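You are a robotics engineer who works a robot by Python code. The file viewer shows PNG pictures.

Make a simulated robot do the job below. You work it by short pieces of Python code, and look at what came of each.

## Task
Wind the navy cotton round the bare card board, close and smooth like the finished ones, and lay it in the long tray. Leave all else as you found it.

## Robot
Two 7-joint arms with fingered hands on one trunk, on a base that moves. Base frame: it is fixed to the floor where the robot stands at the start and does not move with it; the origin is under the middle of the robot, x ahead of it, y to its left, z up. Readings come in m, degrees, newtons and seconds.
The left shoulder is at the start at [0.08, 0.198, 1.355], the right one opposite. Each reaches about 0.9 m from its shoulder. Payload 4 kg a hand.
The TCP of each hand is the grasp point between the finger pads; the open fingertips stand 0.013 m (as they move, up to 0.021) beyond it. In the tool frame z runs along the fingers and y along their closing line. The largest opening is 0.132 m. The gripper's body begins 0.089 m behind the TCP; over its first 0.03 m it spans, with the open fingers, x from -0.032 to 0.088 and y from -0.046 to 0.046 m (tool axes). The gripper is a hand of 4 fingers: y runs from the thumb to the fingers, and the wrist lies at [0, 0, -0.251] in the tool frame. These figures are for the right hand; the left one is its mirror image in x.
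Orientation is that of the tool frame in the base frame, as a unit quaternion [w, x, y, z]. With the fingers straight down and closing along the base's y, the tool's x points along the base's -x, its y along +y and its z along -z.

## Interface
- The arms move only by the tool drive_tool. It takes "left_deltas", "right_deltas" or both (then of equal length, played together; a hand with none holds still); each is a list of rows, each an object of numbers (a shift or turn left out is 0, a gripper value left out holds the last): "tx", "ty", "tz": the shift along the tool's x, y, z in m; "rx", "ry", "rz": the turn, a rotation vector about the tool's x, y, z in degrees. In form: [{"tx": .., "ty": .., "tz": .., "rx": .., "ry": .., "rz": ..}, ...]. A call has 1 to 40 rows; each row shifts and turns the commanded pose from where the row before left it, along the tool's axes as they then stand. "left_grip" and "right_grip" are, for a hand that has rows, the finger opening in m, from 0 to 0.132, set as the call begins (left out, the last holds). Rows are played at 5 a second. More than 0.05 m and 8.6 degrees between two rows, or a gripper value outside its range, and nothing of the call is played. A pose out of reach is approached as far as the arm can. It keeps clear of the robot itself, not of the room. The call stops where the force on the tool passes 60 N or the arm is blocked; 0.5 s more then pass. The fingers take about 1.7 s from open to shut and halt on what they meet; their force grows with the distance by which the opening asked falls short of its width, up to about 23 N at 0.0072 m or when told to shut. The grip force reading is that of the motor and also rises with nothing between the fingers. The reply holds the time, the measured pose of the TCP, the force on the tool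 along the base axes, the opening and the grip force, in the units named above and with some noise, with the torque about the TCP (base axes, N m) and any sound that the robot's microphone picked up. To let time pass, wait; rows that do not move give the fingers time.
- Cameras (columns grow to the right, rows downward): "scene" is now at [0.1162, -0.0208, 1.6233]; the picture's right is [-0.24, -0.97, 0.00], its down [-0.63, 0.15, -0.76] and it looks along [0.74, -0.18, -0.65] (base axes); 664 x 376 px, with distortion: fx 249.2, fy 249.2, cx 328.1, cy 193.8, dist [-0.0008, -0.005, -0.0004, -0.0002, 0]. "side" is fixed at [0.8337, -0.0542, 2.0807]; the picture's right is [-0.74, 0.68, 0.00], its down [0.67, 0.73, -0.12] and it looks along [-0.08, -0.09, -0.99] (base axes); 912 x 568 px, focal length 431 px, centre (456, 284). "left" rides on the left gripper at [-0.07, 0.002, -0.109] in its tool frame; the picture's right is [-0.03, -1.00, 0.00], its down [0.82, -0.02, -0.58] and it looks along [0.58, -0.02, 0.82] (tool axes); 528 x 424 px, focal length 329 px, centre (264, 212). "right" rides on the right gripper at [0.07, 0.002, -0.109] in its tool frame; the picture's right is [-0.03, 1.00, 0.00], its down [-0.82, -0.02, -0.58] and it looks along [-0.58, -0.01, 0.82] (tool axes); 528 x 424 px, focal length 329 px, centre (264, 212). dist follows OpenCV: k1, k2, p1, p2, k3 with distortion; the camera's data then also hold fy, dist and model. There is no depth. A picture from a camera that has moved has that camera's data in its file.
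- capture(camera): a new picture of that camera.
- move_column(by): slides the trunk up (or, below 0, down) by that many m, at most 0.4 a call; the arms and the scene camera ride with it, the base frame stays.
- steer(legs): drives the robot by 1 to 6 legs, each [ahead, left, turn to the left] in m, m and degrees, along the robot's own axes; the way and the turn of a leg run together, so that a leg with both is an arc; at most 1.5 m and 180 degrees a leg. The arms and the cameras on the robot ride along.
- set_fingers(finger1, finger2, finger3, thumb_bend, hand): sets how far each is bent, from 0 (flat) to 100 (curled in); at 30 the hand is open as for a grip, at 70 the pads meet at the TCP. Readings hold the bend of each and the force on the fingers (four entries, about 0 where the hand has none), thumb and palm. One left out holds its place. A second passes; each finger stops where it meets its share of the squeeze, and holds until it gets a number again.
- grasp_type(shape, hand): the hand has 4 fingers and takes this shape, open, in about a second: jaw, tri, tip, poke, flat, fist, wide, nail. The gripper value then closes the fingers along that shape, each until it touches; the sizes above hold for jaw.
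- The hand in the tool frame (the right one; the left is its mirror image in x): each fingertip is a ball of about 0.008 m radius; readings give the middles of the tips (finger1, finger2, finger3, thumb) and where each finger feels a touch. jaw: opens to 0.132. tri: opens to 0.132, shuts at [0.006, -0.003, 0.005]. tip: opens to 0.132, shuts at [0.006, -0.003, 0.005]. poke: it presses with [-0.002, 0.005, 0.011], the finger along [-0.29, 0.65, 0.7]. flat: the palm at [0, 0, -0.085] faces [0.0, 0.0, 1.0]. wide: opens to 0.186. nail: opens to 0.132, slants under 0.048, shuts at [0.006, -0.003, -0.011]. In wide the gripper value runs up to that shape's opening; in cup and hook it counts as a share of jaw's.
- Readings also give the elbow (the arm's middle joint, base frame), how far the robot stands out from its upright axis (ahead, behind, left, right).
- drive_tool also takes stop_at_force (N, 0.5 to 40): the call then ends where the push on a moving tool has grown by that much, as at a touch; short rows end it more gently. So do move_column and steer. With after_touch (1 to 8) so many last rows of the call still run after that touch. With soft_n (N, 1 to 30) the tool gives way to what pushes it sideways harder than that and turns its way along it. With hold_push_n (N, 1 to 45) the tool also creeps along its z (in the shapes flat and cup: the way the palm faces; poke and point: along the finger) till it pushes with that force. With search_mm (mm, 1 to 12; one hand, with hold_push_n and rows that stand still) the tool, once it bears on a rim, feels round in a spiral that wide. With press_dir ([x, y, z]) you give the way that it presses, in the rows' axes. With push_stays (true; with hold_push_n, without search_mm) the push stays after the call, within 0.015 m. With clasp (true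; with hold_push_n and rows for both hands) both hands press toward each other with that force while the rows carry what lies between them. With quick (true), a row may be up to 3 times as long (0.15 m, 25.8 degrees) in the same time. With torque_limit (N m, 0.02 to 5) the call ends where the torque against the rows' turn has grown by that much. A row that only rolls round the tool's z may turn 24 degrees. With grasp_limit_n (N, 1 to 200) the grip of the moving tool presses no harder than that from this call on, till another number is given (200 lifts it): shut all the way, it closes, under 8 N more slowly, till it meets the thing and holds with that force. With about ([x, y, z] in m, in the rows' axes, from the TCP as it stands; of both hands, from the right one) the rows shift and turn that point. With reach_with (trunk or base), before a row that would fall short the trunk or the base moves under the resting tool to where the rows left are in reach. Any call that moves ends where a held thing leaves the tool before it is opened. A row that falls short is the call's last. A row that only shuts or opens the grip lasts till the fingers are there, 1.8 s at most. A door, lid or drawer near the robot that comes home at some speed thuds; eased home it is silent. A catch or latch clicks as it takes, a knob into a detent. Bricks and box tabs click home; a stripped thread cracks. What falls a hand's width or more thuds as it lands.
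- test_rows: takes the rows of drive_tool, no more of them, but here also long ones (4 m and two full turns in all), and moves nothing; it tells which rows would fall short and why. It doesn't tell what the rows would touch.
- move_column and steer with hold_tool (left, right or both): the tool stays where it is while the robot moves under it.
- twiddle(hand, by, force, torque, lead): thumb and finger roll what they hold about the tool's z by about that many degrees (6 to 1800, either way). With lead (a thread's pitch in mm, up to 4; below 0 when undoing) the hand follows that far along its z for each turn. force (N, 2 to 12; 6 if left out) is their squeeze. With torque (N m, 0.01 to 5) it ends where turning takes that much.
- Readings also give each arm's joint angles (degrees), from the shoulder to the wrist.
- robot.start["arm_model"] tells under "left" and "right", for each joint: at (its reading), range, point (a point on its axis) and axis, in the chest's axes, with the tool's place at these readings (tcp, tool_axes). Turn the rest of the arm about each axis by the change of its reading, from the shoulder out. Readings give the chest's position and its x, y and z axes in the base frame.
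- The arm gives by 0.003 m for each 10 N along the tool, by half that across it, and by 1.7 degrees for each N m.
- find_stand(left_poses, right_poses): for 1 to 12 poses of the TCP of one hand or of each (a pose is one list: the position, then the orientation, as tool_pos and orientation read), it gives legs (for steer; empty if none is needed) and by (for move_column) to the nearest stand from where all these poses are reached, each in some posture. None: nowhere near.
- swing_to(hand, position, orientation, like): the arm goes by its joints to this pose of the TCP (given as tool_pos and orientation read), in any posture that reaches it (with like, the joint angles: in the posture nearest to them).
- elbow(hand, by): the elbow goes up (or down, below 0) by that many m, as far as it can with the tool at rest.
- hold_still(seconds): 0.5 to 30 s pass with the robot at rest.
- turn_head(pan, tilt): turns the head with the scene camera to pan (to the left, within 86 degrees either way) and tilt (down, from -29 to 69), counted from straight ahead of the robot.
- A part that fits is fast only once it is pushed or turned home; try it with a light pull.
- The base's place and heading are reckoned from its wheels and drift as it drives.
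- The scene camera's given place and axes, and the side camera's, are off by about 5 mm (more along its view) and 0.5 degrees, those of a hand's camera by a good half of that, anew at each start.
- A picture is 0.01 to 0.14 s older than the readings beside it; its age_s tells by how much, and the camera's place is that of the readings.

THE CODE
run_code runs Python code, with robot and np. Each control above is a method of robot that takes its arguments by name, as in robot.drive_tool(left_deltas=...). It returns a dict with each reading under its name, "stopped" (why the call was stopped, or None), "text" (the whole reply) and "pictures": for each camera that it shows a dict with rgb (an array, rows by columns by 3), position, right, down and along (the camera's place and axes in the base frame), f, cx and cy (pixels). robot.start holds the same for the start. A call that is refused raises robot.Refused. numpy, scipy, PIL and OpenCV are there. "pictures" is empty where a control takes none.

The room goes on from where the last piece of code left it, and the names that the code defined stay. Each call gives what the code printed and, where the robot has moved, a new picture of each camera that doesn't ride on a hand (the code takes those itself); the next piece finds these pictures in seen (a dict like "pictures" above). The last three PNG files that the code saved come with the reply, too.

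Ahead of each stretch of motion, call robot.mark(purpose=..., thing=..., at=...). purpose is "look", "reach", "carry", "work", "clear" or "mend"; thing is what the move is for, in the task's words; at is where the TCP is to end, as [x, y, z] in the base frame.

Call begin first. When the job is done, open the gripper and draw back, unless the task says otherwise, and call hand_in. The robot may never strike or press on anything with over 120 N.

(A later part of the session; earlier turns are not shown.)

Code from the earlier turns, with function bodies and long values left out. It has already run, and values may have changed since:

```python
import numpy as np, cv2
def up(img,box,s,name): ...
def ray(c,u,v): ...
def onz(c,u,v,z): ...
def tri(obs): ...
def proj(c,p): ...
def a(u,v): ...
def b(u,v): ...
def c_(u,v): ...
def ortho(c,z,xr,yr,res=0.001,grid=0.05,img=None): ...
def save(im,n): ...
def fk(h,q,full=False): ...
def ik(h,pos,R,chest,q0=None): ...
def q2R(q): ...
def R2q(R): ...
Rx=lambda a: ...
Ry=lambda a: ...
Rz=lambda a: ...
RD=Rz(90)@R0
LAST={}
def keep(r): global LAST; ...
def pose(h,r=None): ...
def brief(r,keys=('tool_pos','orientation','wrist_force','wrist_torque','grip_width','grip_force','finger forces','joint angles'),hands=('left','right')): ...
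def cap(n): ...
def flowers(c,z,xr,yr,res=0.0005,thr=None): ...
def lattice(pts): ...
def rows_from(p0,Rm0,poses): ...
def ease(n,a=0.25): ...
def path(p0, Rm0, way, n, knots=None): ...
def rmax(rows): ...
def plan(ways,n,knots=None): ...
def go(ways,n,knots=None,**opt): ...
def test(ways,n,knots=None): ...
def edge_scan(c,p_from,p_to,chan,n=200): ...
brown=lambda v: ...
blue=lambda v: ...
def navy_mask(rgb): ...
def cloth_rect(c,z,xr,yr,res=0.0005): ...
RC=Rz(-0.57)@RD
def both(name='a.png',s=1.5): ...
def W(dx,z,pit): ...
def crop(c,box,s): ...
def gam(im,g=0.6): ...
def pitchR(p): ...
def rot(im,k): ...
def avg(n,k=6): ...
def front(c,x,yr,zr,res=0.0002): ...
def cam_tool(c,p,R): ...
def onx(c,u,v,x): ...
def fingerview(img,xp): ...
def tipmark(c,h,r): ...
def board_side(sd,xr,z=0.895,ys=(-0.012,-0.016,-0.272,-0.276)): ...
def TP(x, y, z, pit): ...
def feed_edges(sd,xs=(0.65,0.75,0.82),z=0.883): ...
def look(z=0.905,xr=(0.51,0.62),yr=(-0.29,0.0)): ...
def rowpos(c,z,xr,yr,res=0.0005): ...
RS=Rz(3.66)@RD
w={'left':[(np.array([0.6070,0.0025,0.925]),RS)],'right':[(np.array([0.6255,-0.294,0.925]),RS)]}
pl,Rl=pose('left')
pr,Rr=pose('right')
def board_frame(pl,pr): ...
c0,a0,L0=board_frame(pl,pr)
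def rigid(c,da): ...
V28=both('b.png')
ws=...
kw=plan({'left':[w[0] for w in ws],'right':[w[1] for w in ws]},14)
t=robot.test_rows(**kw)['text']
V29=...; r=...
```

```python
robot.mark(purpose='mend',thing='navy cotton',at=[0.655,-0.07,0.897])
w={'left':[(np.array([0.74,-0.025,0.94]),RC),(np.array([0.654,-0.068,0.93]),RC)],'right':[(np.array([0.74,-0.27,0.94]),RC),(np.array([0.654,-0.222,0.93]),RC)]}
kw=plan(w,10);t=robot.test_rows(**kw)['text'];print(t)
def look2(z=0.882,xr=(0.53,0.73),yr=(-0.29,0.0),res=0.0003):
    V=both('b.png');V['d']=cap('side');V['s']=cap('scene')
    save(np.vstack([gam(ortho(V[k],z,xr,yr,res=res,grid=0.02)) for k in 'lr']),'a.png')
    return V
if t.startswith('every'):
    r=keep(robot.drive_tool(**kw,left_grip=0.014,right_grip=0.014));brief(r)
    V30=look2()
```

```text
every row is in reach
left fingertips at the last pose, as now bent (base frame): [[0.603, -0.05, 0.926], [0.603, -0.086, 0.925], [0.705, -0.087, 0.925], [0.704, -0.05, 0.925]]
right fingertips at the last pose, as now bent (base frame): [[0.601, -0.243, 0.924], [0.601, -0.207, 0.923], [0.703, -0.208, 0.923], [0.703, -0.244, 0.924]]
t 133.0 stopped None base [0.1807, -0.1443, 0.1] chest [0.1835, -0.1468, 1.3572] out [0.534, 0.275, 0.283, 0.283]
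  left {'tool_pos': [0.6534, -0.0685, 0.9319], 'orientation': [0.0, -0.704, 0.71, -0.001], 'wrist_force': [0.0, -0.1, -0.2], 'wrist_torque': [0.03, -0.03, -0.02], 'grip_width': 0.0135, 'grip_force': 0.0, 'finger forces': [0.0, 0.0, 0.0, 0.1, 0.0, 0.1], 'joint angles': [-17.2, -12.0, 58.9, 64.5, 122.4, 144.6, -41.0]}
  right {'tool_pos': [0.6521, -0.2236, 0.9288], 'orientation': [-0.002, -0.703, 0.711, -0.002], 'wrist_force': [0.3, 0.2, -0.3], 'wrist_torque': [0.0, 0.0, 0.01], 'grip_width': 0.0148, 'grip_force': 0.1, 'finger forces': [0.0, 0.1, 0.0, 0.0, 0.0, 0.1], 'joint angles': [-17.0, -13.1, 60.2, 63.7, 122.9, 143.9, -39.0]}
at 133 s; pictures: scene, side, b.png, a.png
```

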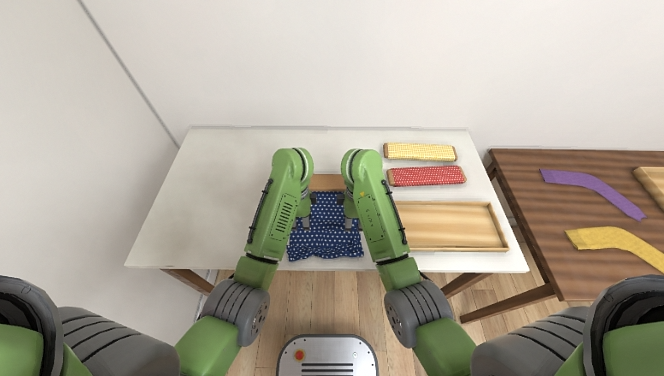

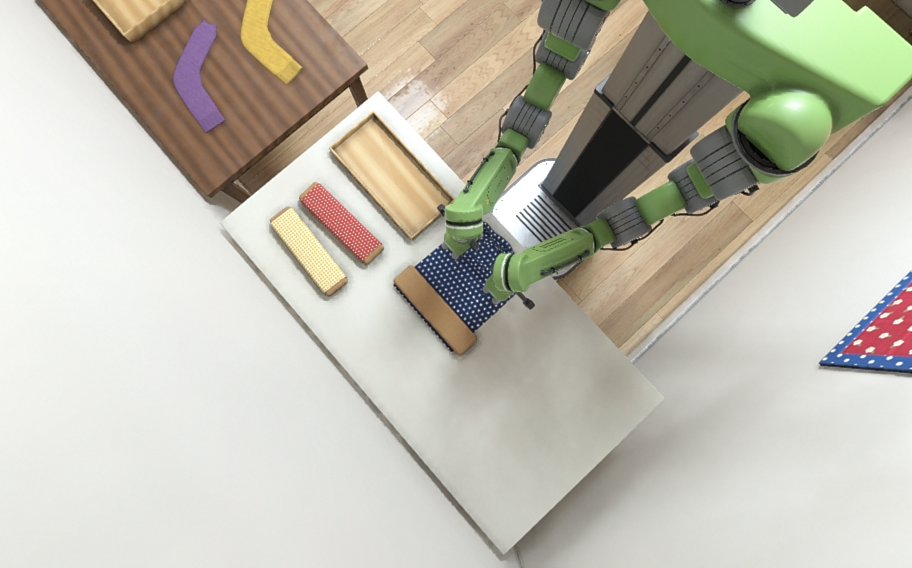

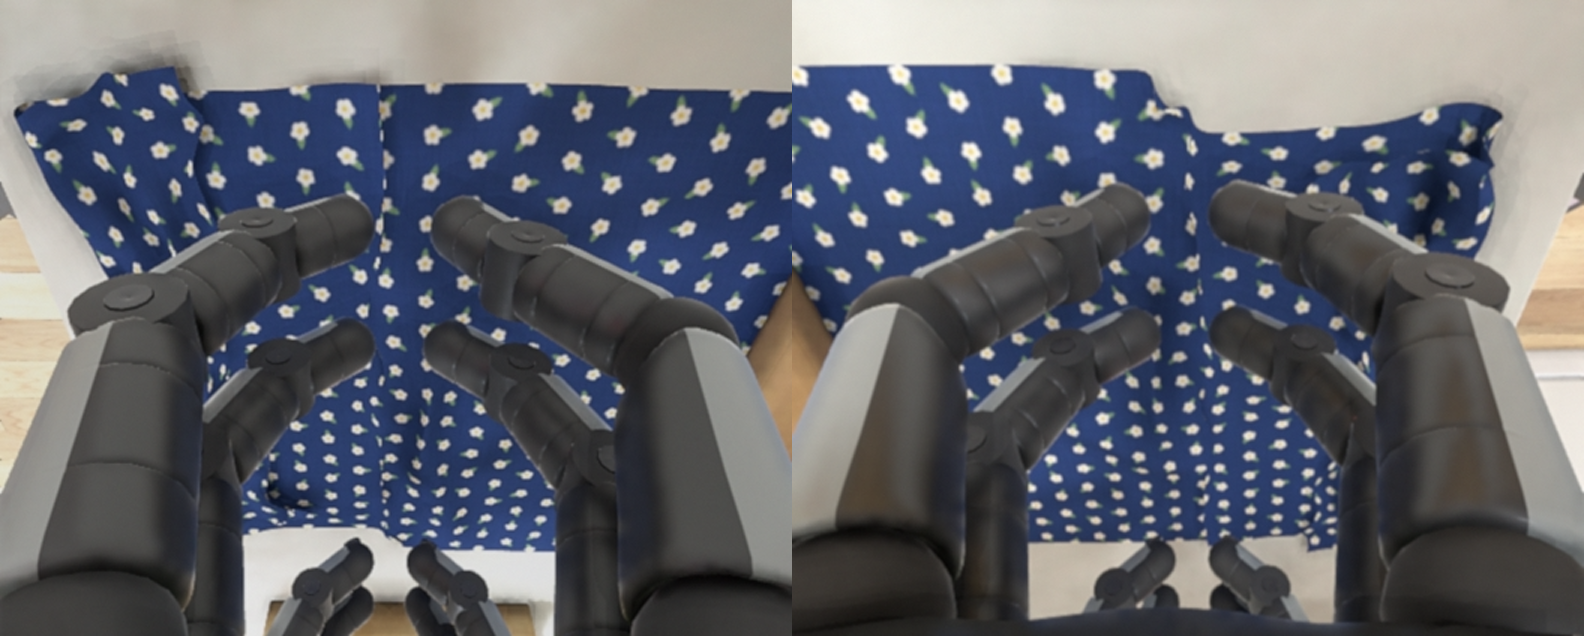

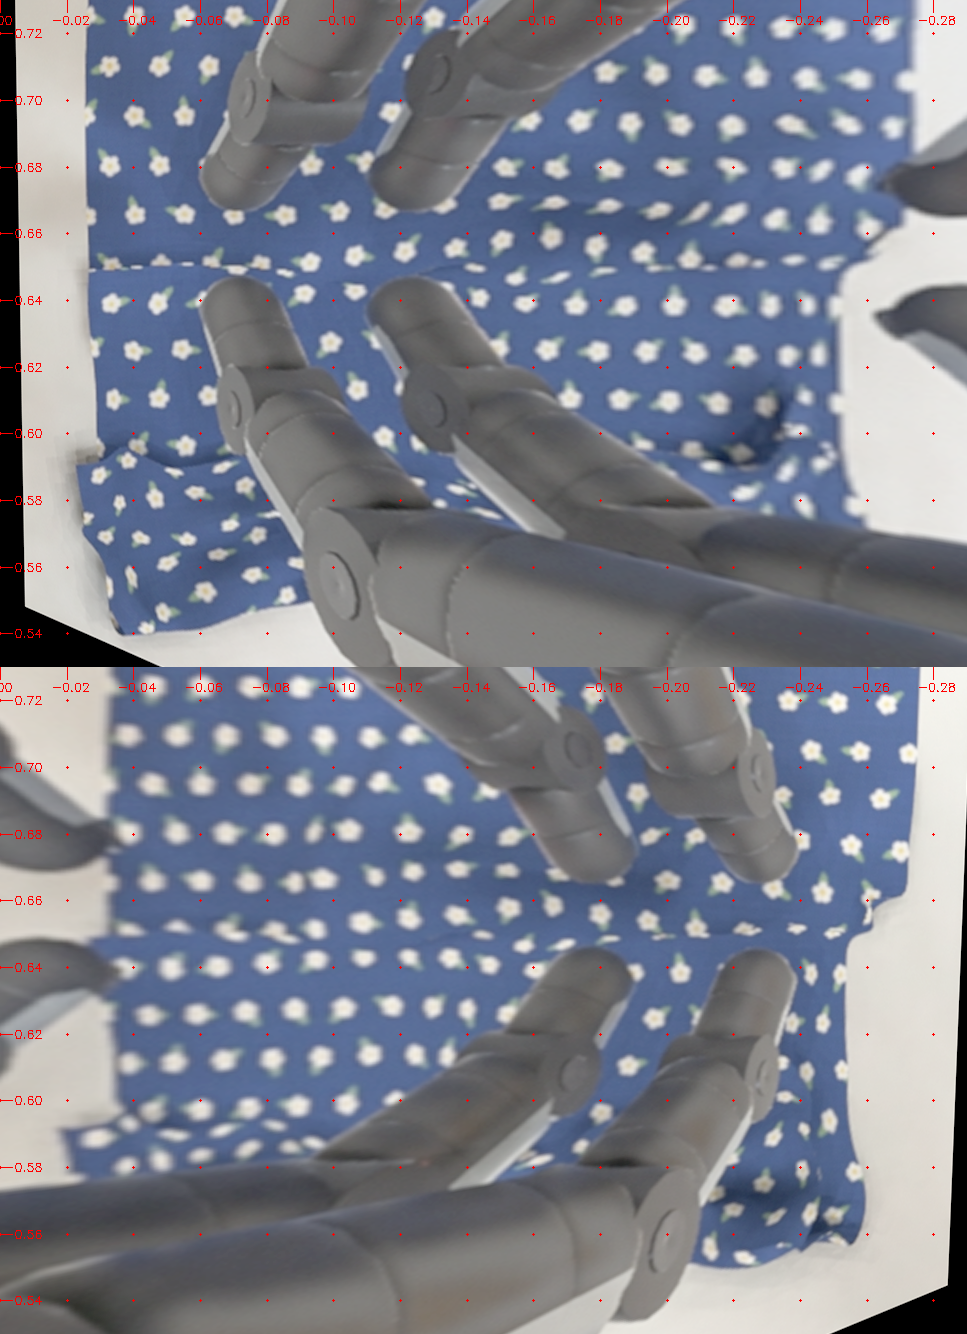

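```python
robot.mark(purpose='mend',thing='navy cotton',at=[0.605,-0.066,0.896])
r=go({'left':[(np.array([0.628,-0.066,0.9]),RC)],'right':[(np.array([0.627,-0.218,0.9]),RC)]},5,left_grip=0.004,right_grip=0.004)
e=np.diff(np.r_[0,ease(6)])
rows=[{}]*6+[{'ty':float(0.02*a)} for a in e]
r=keep(robot.drive_tool(left_deltas=rows,right_deltas=rows,hold_push_n=3));brief(r)
V31=look2();print(board_side(V29['d'],0.795),board_side(V31['d'],0.785))
```

```text
t 137.4 stopped None base [0.1807, -0.1443, 0.1] chest [0.1832, -0.1462, 1.3578] out [0.487, 0.275, 0.286, 0.288]
  left {'tool_pos': [0.6079, -0.066, 0.8955], 'orientation': [0.001, -0.704, 0.71, -0.001], 'wrist_force': [1.2, 0.2, 3.6], 'wrist_torque': [0.03, 0.0, -0.01], 'grip_width': 0.0035, 'grip_force': 0.1, 'finger forces': [0.1, 0.0, 0.0, 0.1, 0.0, 0.0], 'joint angles': [-18.9, -20.4, 54.7, 74.5, 126.4, 139.3, -35.3]}
  right {'tool_pos': [0.6084, -0.2189, 0.8949], 'orientation': [0.0, -0.705, 0.709, -0.002], 'wrist_force': [0.8, -0.1, 3.6], 'wrist_torque': [-0.01, -0.05, 0.04], 'grip_width': 0.0038, 'grip_force': 0.1, 'finger forces': [0.0, 0.1, 0.1, 0.0, 0.0, 0.1], 'joint angles': [-19.9, -20.7, 55.9, 73.1, 126.7, 138.8, -32.8]}
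[(-0.012, 0.7957, 0.8581), (-0.016, 0.8035, 0.856), (-0.272, 0.794, 0.8638), (-0.276, 0.7954, 0.863)] [(-0.012, 0.786, 0.8558), (-0.016, 0.7854, 0.8566), (-0.272, 0.7853, 0.8551), (-0.276, 0.7863, 0.8542)]
at 137 s; pictures: scene, side, b.png, a.png
```

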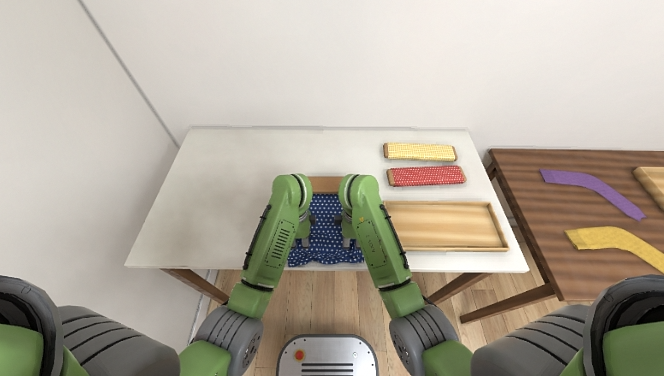

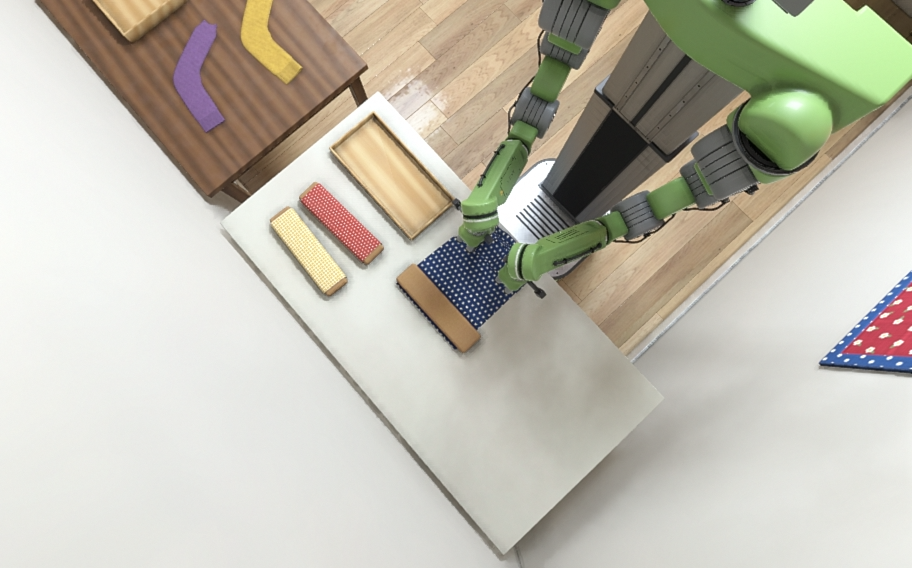

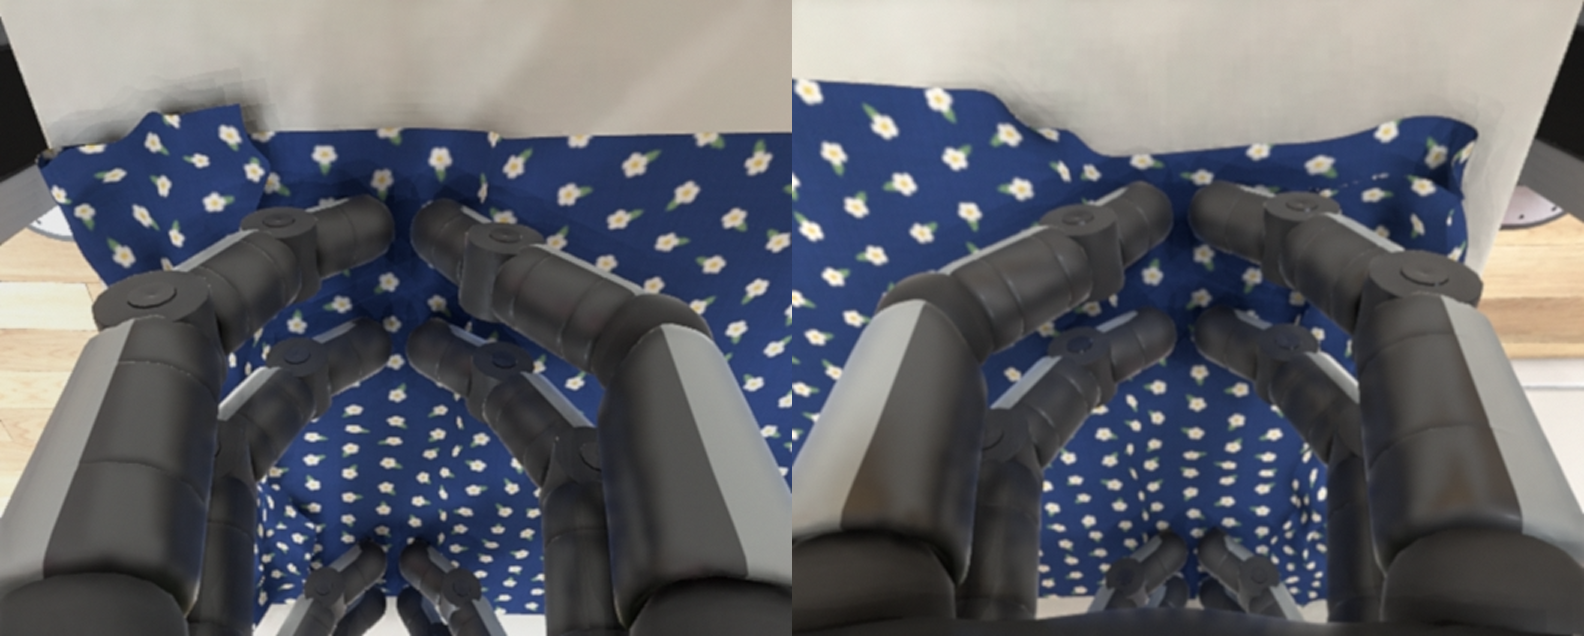

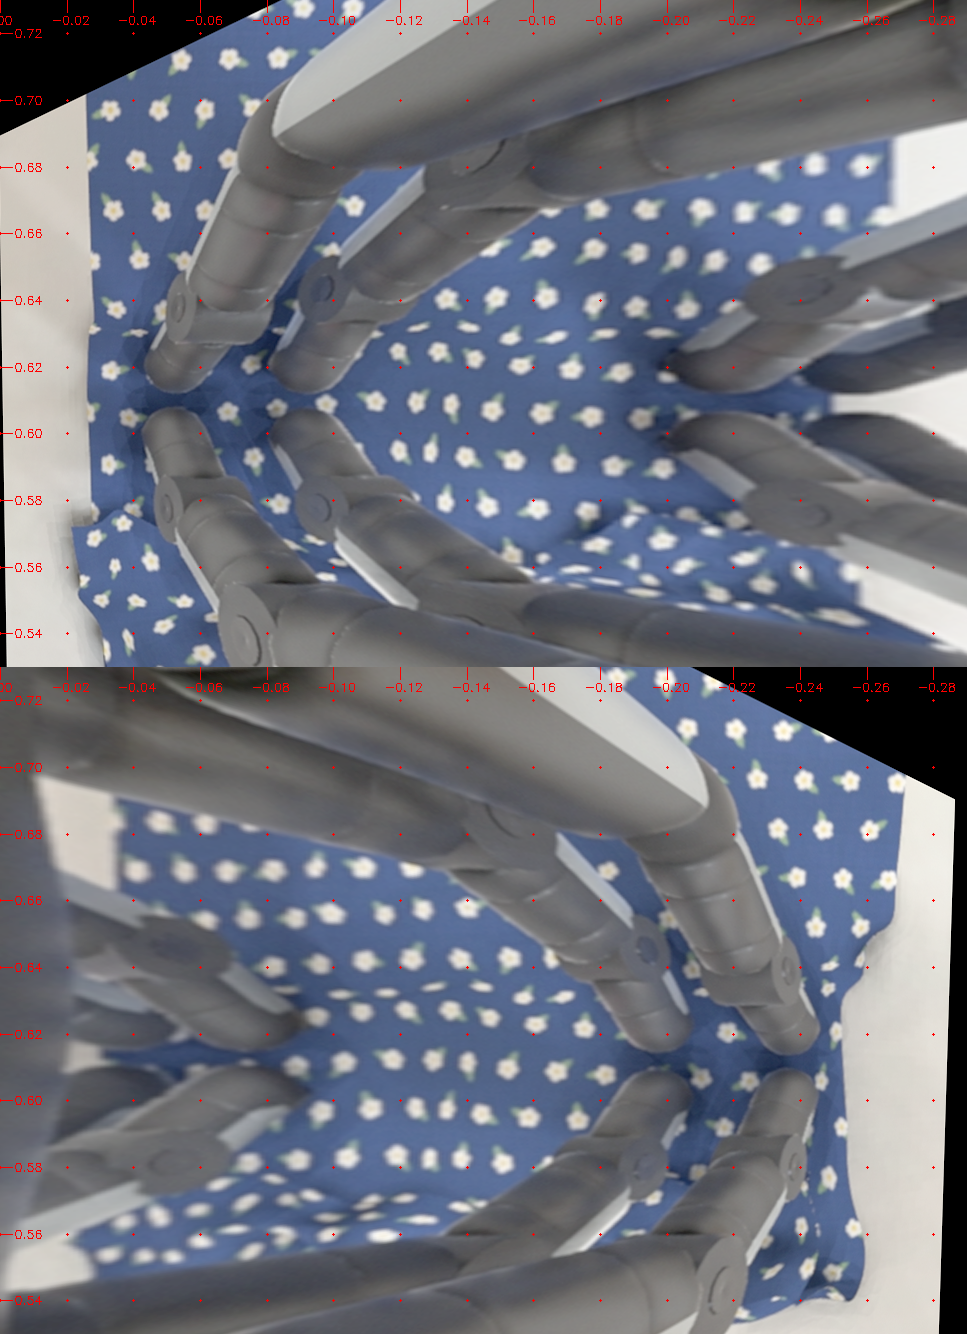

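```python
robot.mark(purpose='mend',thing='navy cotton',at=[0.628,-0.066,0.896])
r=go({'left':[(np.array([0.615,-0.066,0.904]),RC),(np.array([0.636,-0.066,0.903]),RC),(np.array([0.637,-0.066,0.899]),RC)],'right':[(np.array([0.615,-0.218,0.904]),RC),(np.array([0.636,-0.218,0.903]),RC),(np.array([0.637,-0.218,0.899]),RC)]},5,left_grip=0.036,right_grip=0.036)
r=keep(robot.drive_tool(left_deltas=[{}]*6,right_deltas=[{}]*6,hold_push_n=3));brief(r)
V32=both('d.png')
rows=[{'ty':0.007},{'ty':0.003},{},{}]
r=keep(robot.drive_tool(left_deltas=rows,right_deltas=rows,hold_push_n=3,left_grip=0.056,right_grip=0.056));brief(r);print(r['left_fingertips'],r['right_fingertips'])
V33=look2();print(board_side(V33['d'],0.785))
```

```text
t 140.6 stopped None base [0.1807, -0.1443, 0.1] chest [0.1821, -0.1471, 1.358] out [0.524, 0.275, 0.283, 0.284]
  left {'tool_pos': [0.6388, -0.0658, 0.895], 'orientation': [-0.001, -0.703, 0.711, 0.0], 'wrist_force': [-0.4, 0.4, 4.8], 'wrist_torque': [0.01, 0.01, -0.01], 'grip_width': 0.036, 'grip_force': 0.0, 'finger forces': [0.0, 0.1, 0.0, 0.1, 0.0, 0.0], 'joint angles': [-17.4, -13.6, 52.5, 69.1, 127.5, 138.1, -35.9]}
  right {'tool_pos': [0.6358, -0.2155, 0.8944], 'orientation': [0.002, -0.702, 0.712, 0.003], 'wrist_force': [0.2, 0.1, 4.0], 'wrist_torque': [-0.05, 0.01, -0.01], 'grip_width': 0.0378, 'grip_force': 0.2, 'finger forces': [0.0, 0.0, 0.0, 0.0, 0.0, 0.0], 'joint angles': [-18.4, -14.2, 53.5, 68.4, 128.1, 137.5, -32.6]}
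t 141.9 stopped None base [0.1807, -0.1443, 0.1] chest [0.1824, -0.1471, 1.3579] out [0.519, 0.275, 0.283, 0.284]
  left {'tool_pos': [0.6283, -0.0648, 0.8941], 'orientation': [-0.001, -0.703, 0.711, 0.0], 'wrist_force': [0.2, -0.1, 2.0], 'wrist_torque': [-0.01, -0.01, -0.04], 'grip_width': 0.06, 'grip_force': 0.0, 'finger forces': [0.1, 0.0, 0.1, 0.0, 0.0, 0.1], 'joint angles': [-17.8, -16.0, 53.4, 71.0, 127.1, 138.6, -35.9]}
  right {'tool_pos': [0.6257, -0.2163, 0.895], 'orientation': [0.001, -0.702, 0.712, 0.003], 'wrist_force': [-0.3, 0.6, 0.2], 'wrist_torque': [-0.03, -0.04, 0.02], 'grip_width': 0.0476, 'grip_force': 6.1, 'finger forces': [0.1, 0.0, 0.0, 0.0, 0.1, 0.1], 'joint angles': [-18.9, -16.3, 54.2, 70.0, 127.8, 138.1, -32.5]}
[[-0.0173, 0.0404, 0.0046], [0.0179, 0.0371, 0.0045], [0.0183, -0.0415, 0.0051], [-0.0176, -0.0354, 0.0044]] [[0.0189, 0.033, 0.0035], [-0.018, 0.0301, 0.0051], [-0.018, -0.033, 0.0036], [0.0182, -0.0284, 0.0043]]
[(-0.012, 0.7811, 0.8498), (-0.016, 0.7809, 0.8498), (-0.272, 0.7796, 0.8459), (-0.276, 0.7825, 0.8459)]
at 143 s; pictures: scene, side, d.png, b.png, a.png
```

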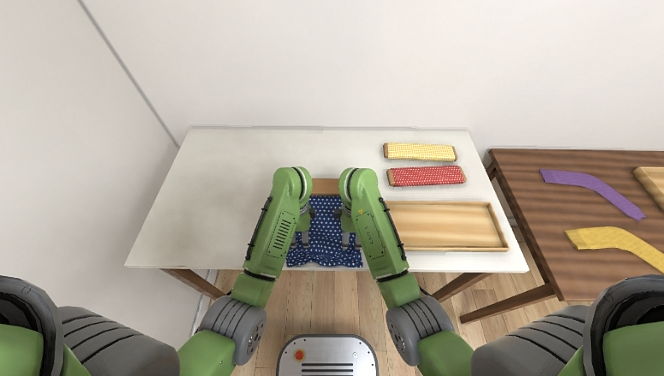

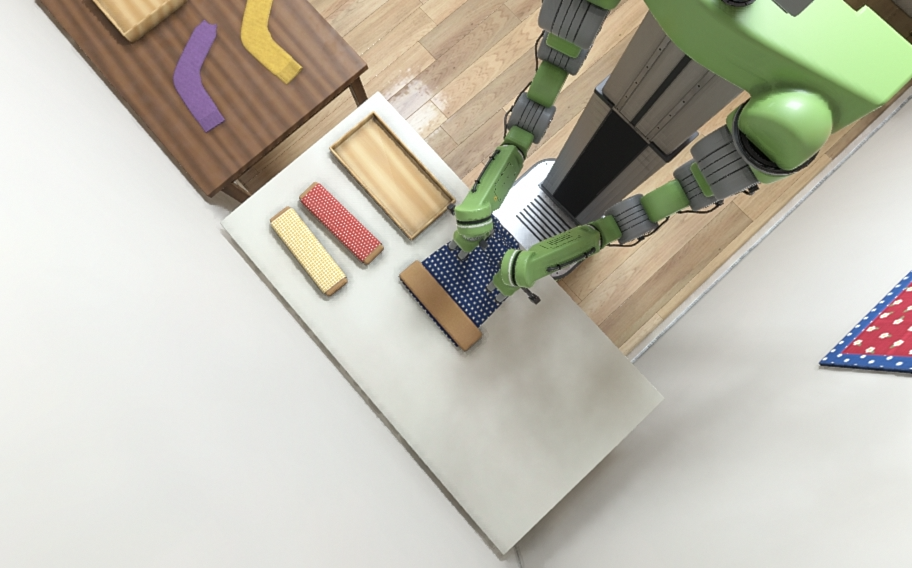

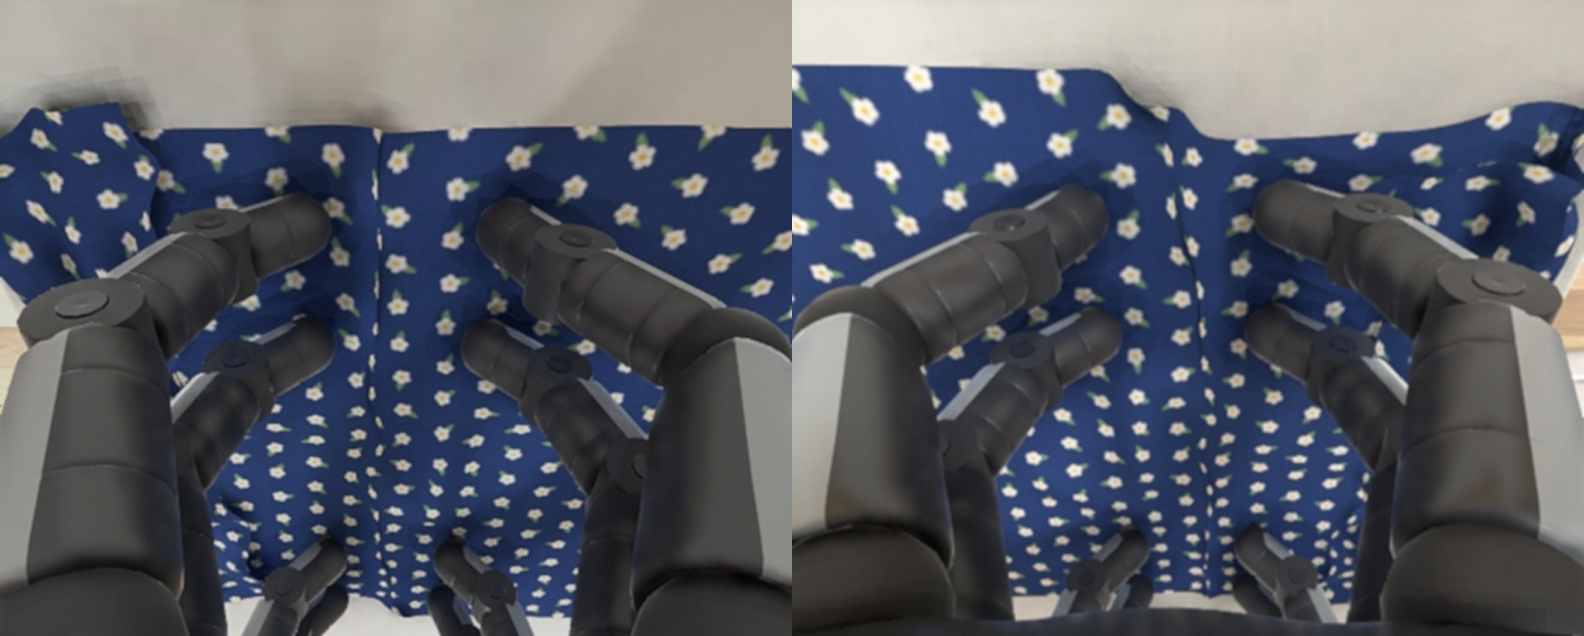

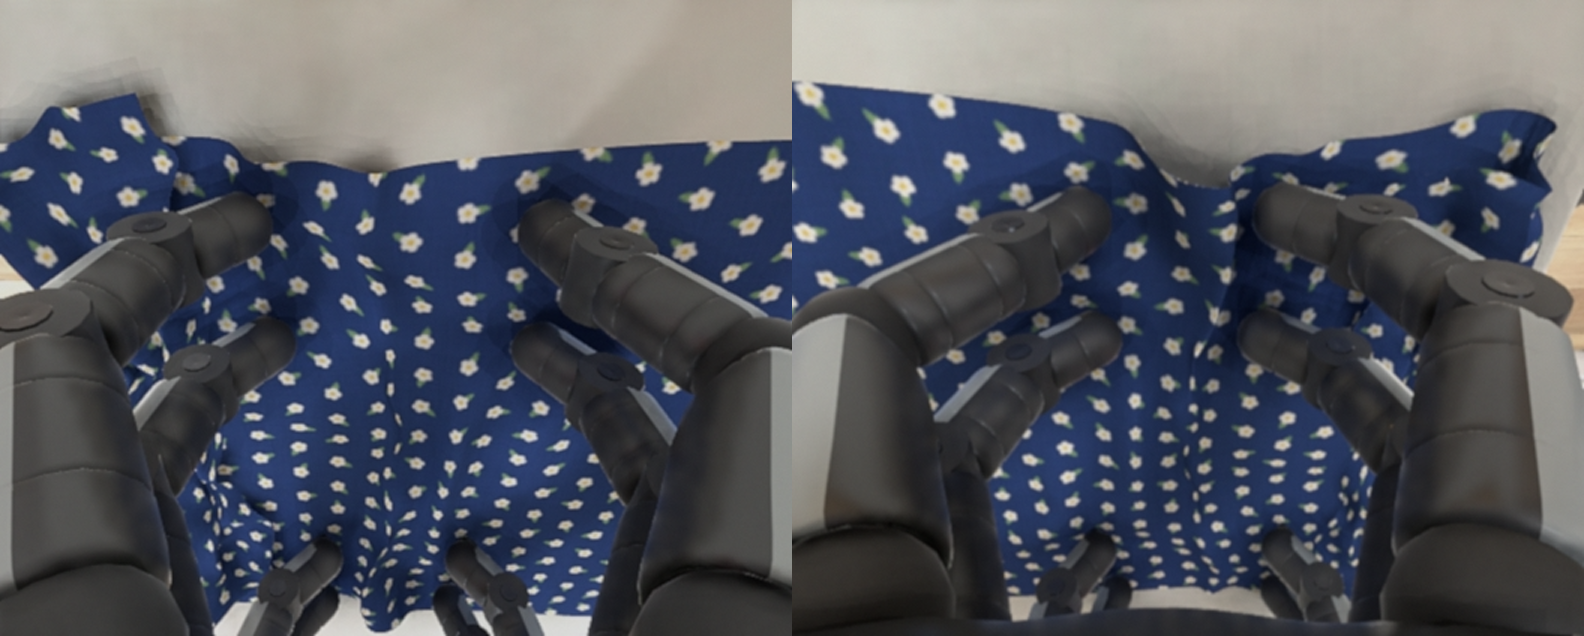

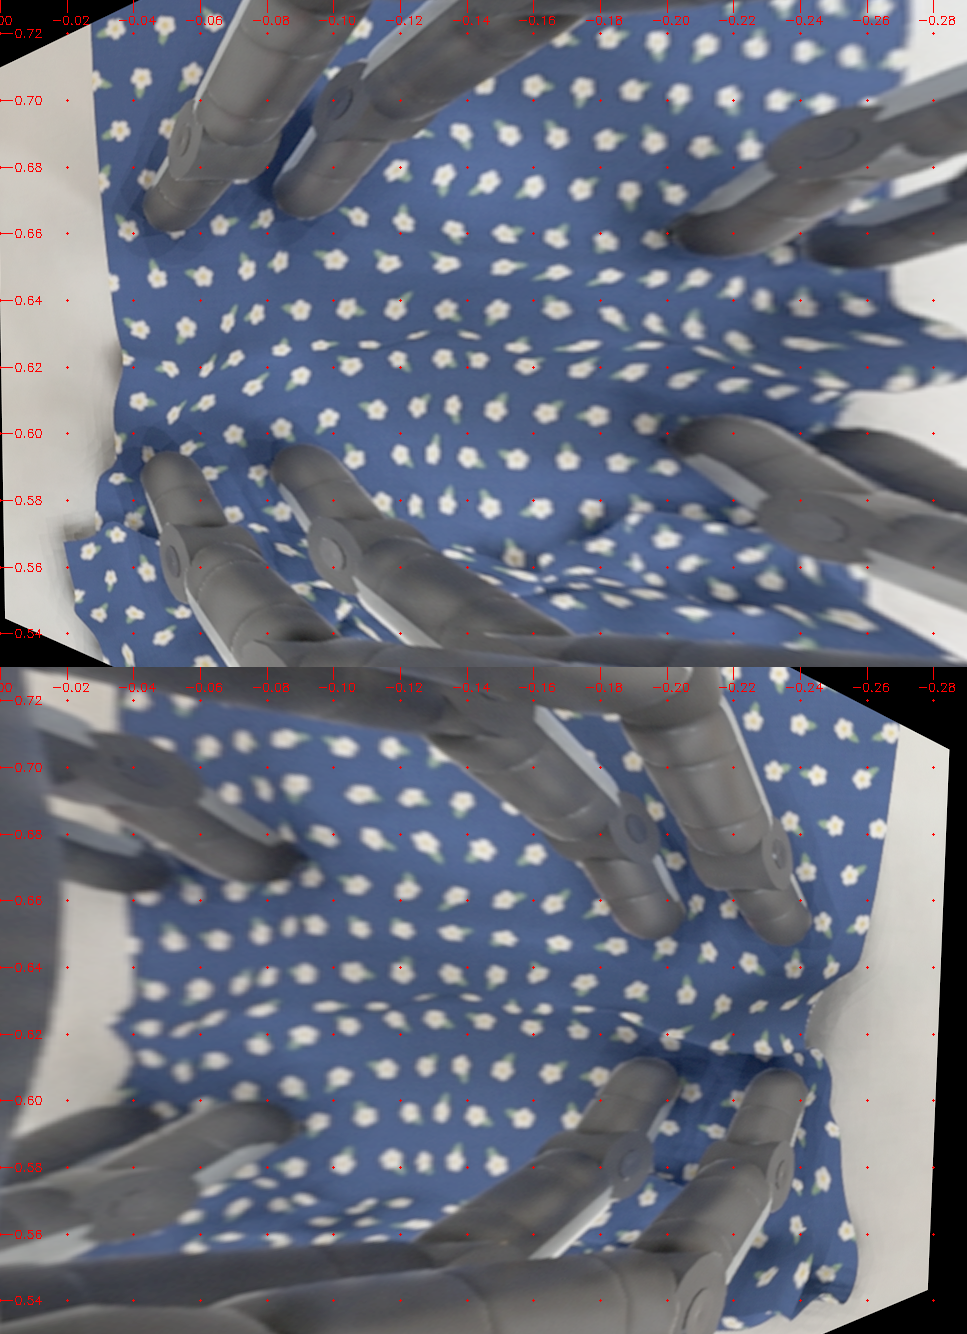

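```python
pl,_=pose('left');pr,_=pose('right')
r=go({'left':[(pl+[0,0,0.035],RC)],'right':[(pr+[0,0,0.035],RC)]},4);brief(r);print(r['left_fingertips'],r['right_fingertips'])
V34=look2(xr=(0.51,0.71));print(board_side(V34['d'],0.78))
```

```text
t 144.1 stopped None base [0.1807, -0.1443, 0.1] chest [0.1824, -0.1465, 1.3576] out [0.519, 0.275, 0.283, 0.286]
  left {'tool_pos': [0.6293, -0.0657, 0.9283], 'orientation': [-0.001, -0.703, 0.711, 0.0], 'wrist_force': [0.0, 0.4, 0.2], 'wrist_torque': [-0.01, 0.03, 0.01], 'grip_width': 0.0562, 'grip_force': 0.1, 'finger forces': [0.1, 0.1, 0.1, 0.0, 0.0, 0.0], 'joint angles': [-17.8, -18.1, 61.1, 68.9, 121.1, 146.4, -41.8]}
  right {'tool_pos': [0.6267, -0.2168, 0.929], 'orientation': [-0.003, -0.705, 0.709, 0.0], 'wrist_force': [-0.3, -0.7, 0.5], 'wrist_torque': [0.0, 0.0, -0.02], 'grip_width': 0.0567, 'grip_force': 0.1, 'finger forces': [0.0, 0.1, 0.0, 0.0, 0.1, 0.0], 'joint angles': [-19.2, -18.5, 62.1, 67.9, 121.5, 145.8, -38.7]}
[[-0.018, 0.0363, 0.0052], [0.018, 0.0347, 0.0046], [0.0178, -0.0354, 0.0056], [-0.0176, -0.0354, 0.0044]] [[0.018, 0.0364, 0.006], [-0.0183, 0.0358, 0.0046], [-0.0181, -0.0374, 0.0065], [0.0179, -0.0358, 0.0049]]
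[(-0.012, 0.7795, 0.8484), (-0.016, 0.779, 0.8488), (-0.272, 0.776, 0.8442), (-0.276, 0.7762, 0.8428)]
at 144 s; pictures: scene, side, b.png, a.png
```

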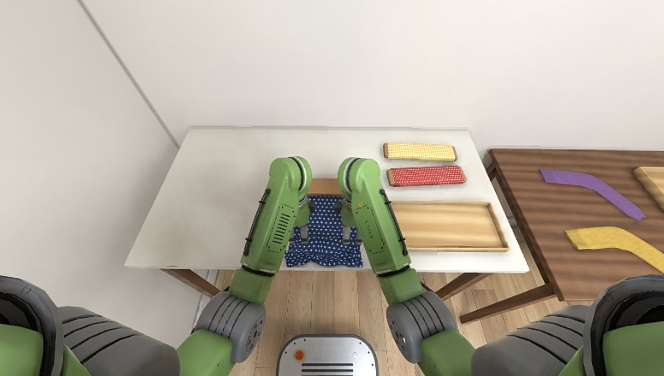

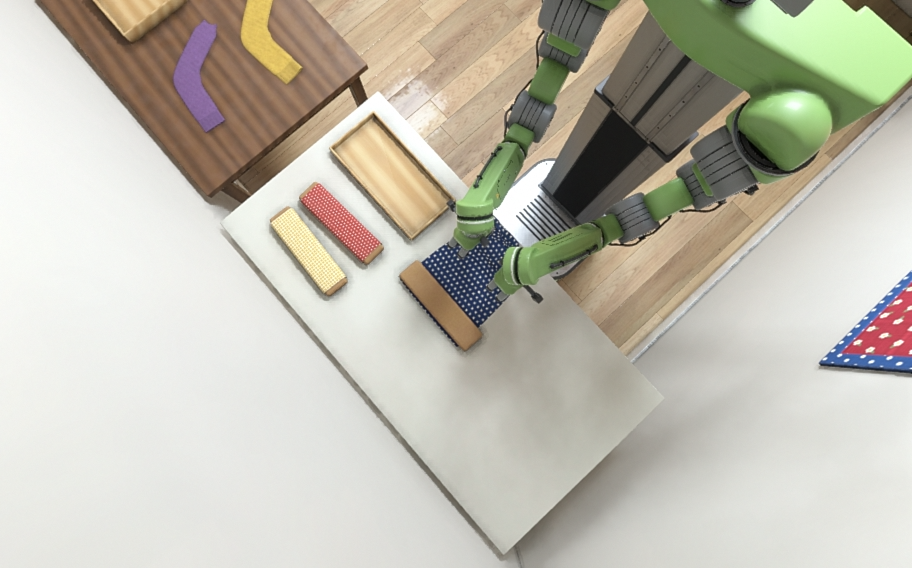

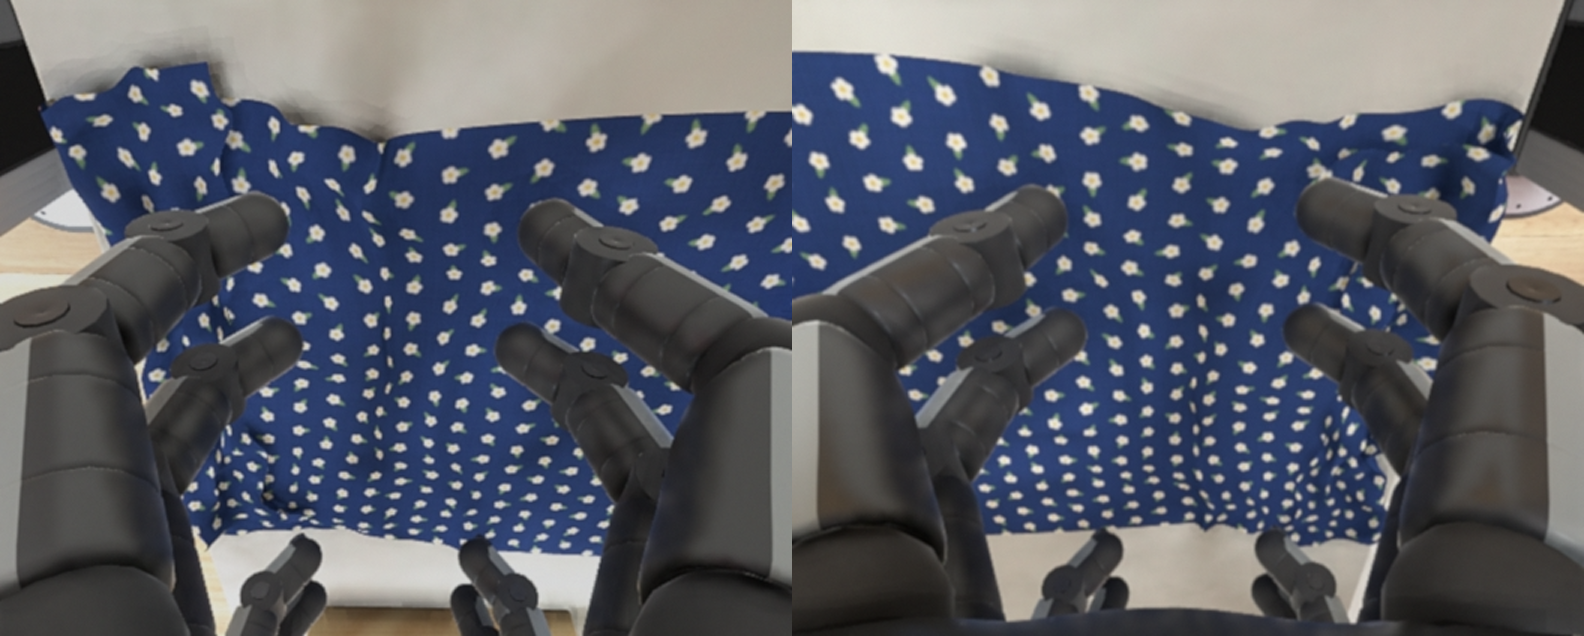

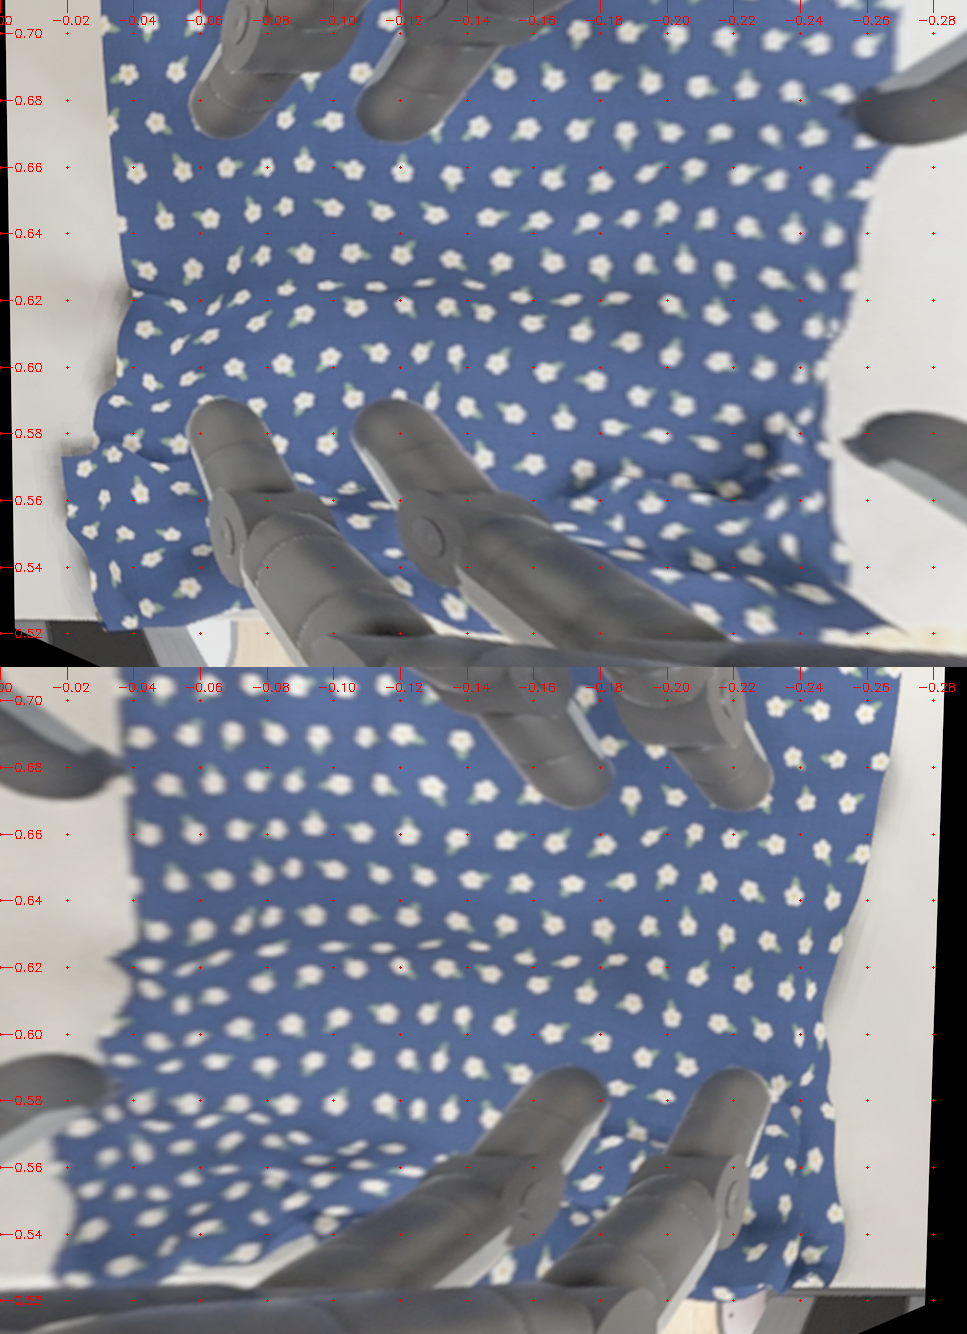

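```python
import inspect
V=look2(0.882,(0.50,0.74),(-0.30,0.01),0.0004)
save(np.hstack([gam(ortho(V['d'],0.882,(0.45,1.05),(-0.75,0.1),res=0.0008)), ]),'c.png')
brief(LAST)
print(LAST.keys())
```

```text
t 144.1 stopped None base [0.1807, -0.1443, 0.1] chest [0.1824, -0.1465, 1.3576] out [0.519, 0.275, 0.283, 0.286]
  left {'tool_pos': [0.6293, -0.0657, 0.9283], 'orientation': [-0.001, -0.703, 0.711, 0.0], 'wrist_force': [0.0, 0.4, 0.2], 'wrist_torque': [-0.01, 0.03, 0.01], 'grip_width': 0.0562, 'grip_force': 0.1, 'finger forces': [0.1, 0.1, 0.1, 0.0, 0.0, 0.0], 'joint angles': [-17.8, -18.1, 61.1, 68.9, 121.1, 146.4, -41.8]}
  right {'tool_pos': [0.6267, -0.2168, 0.929], 'orientation': [-0.003, -0.705, 0.709, 0.0], 'wrist_force': [-0.3, -0.7, 0.5], 'wrist_torque': [0.0, 0.0, -0.02], 'grip_width': 0.0567, 'grip_force': 0.1, 'finger forces': [0.0, 0.1, 0.0, 0.0, 0.1, 0.0], 'joint angles': [-19.2, -18.5, 62.1, 67.9, 121.5, 145.8, -38.7]}
dict_keys(['stopped', 'text', 'time_s', 'left_tool_pos', 'left_orientation', 'left_wrist_force', 'left_wrist_torque', 'left_grip_width', 'left_grip_force', 'left_shape', 'left_bend', 'left_finger forces', 'left_fingertips', 'left_joint angles', 'left_elbow', 'right_tool_pos', 'right_orientation', 'right_wrist_force', 'right_wrist_torque', 'right_grip_width', 'right_grip_force', 'right_shape', 'right_bend', 'right_finger forces', 'right_fingertips', 'right_joint angles', 'right_elbow', "left joints allow a turn about the tool's z of", "right joints allow a turn about the tool's z of", 'trunk travel left (down, up)', 'robot x, y, heading', 'stands out', 'chest position', 'chest axes', 'head pan, tilt', 'pictures'])
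at 144 s; pictures: b.png, a.png, c.png
```

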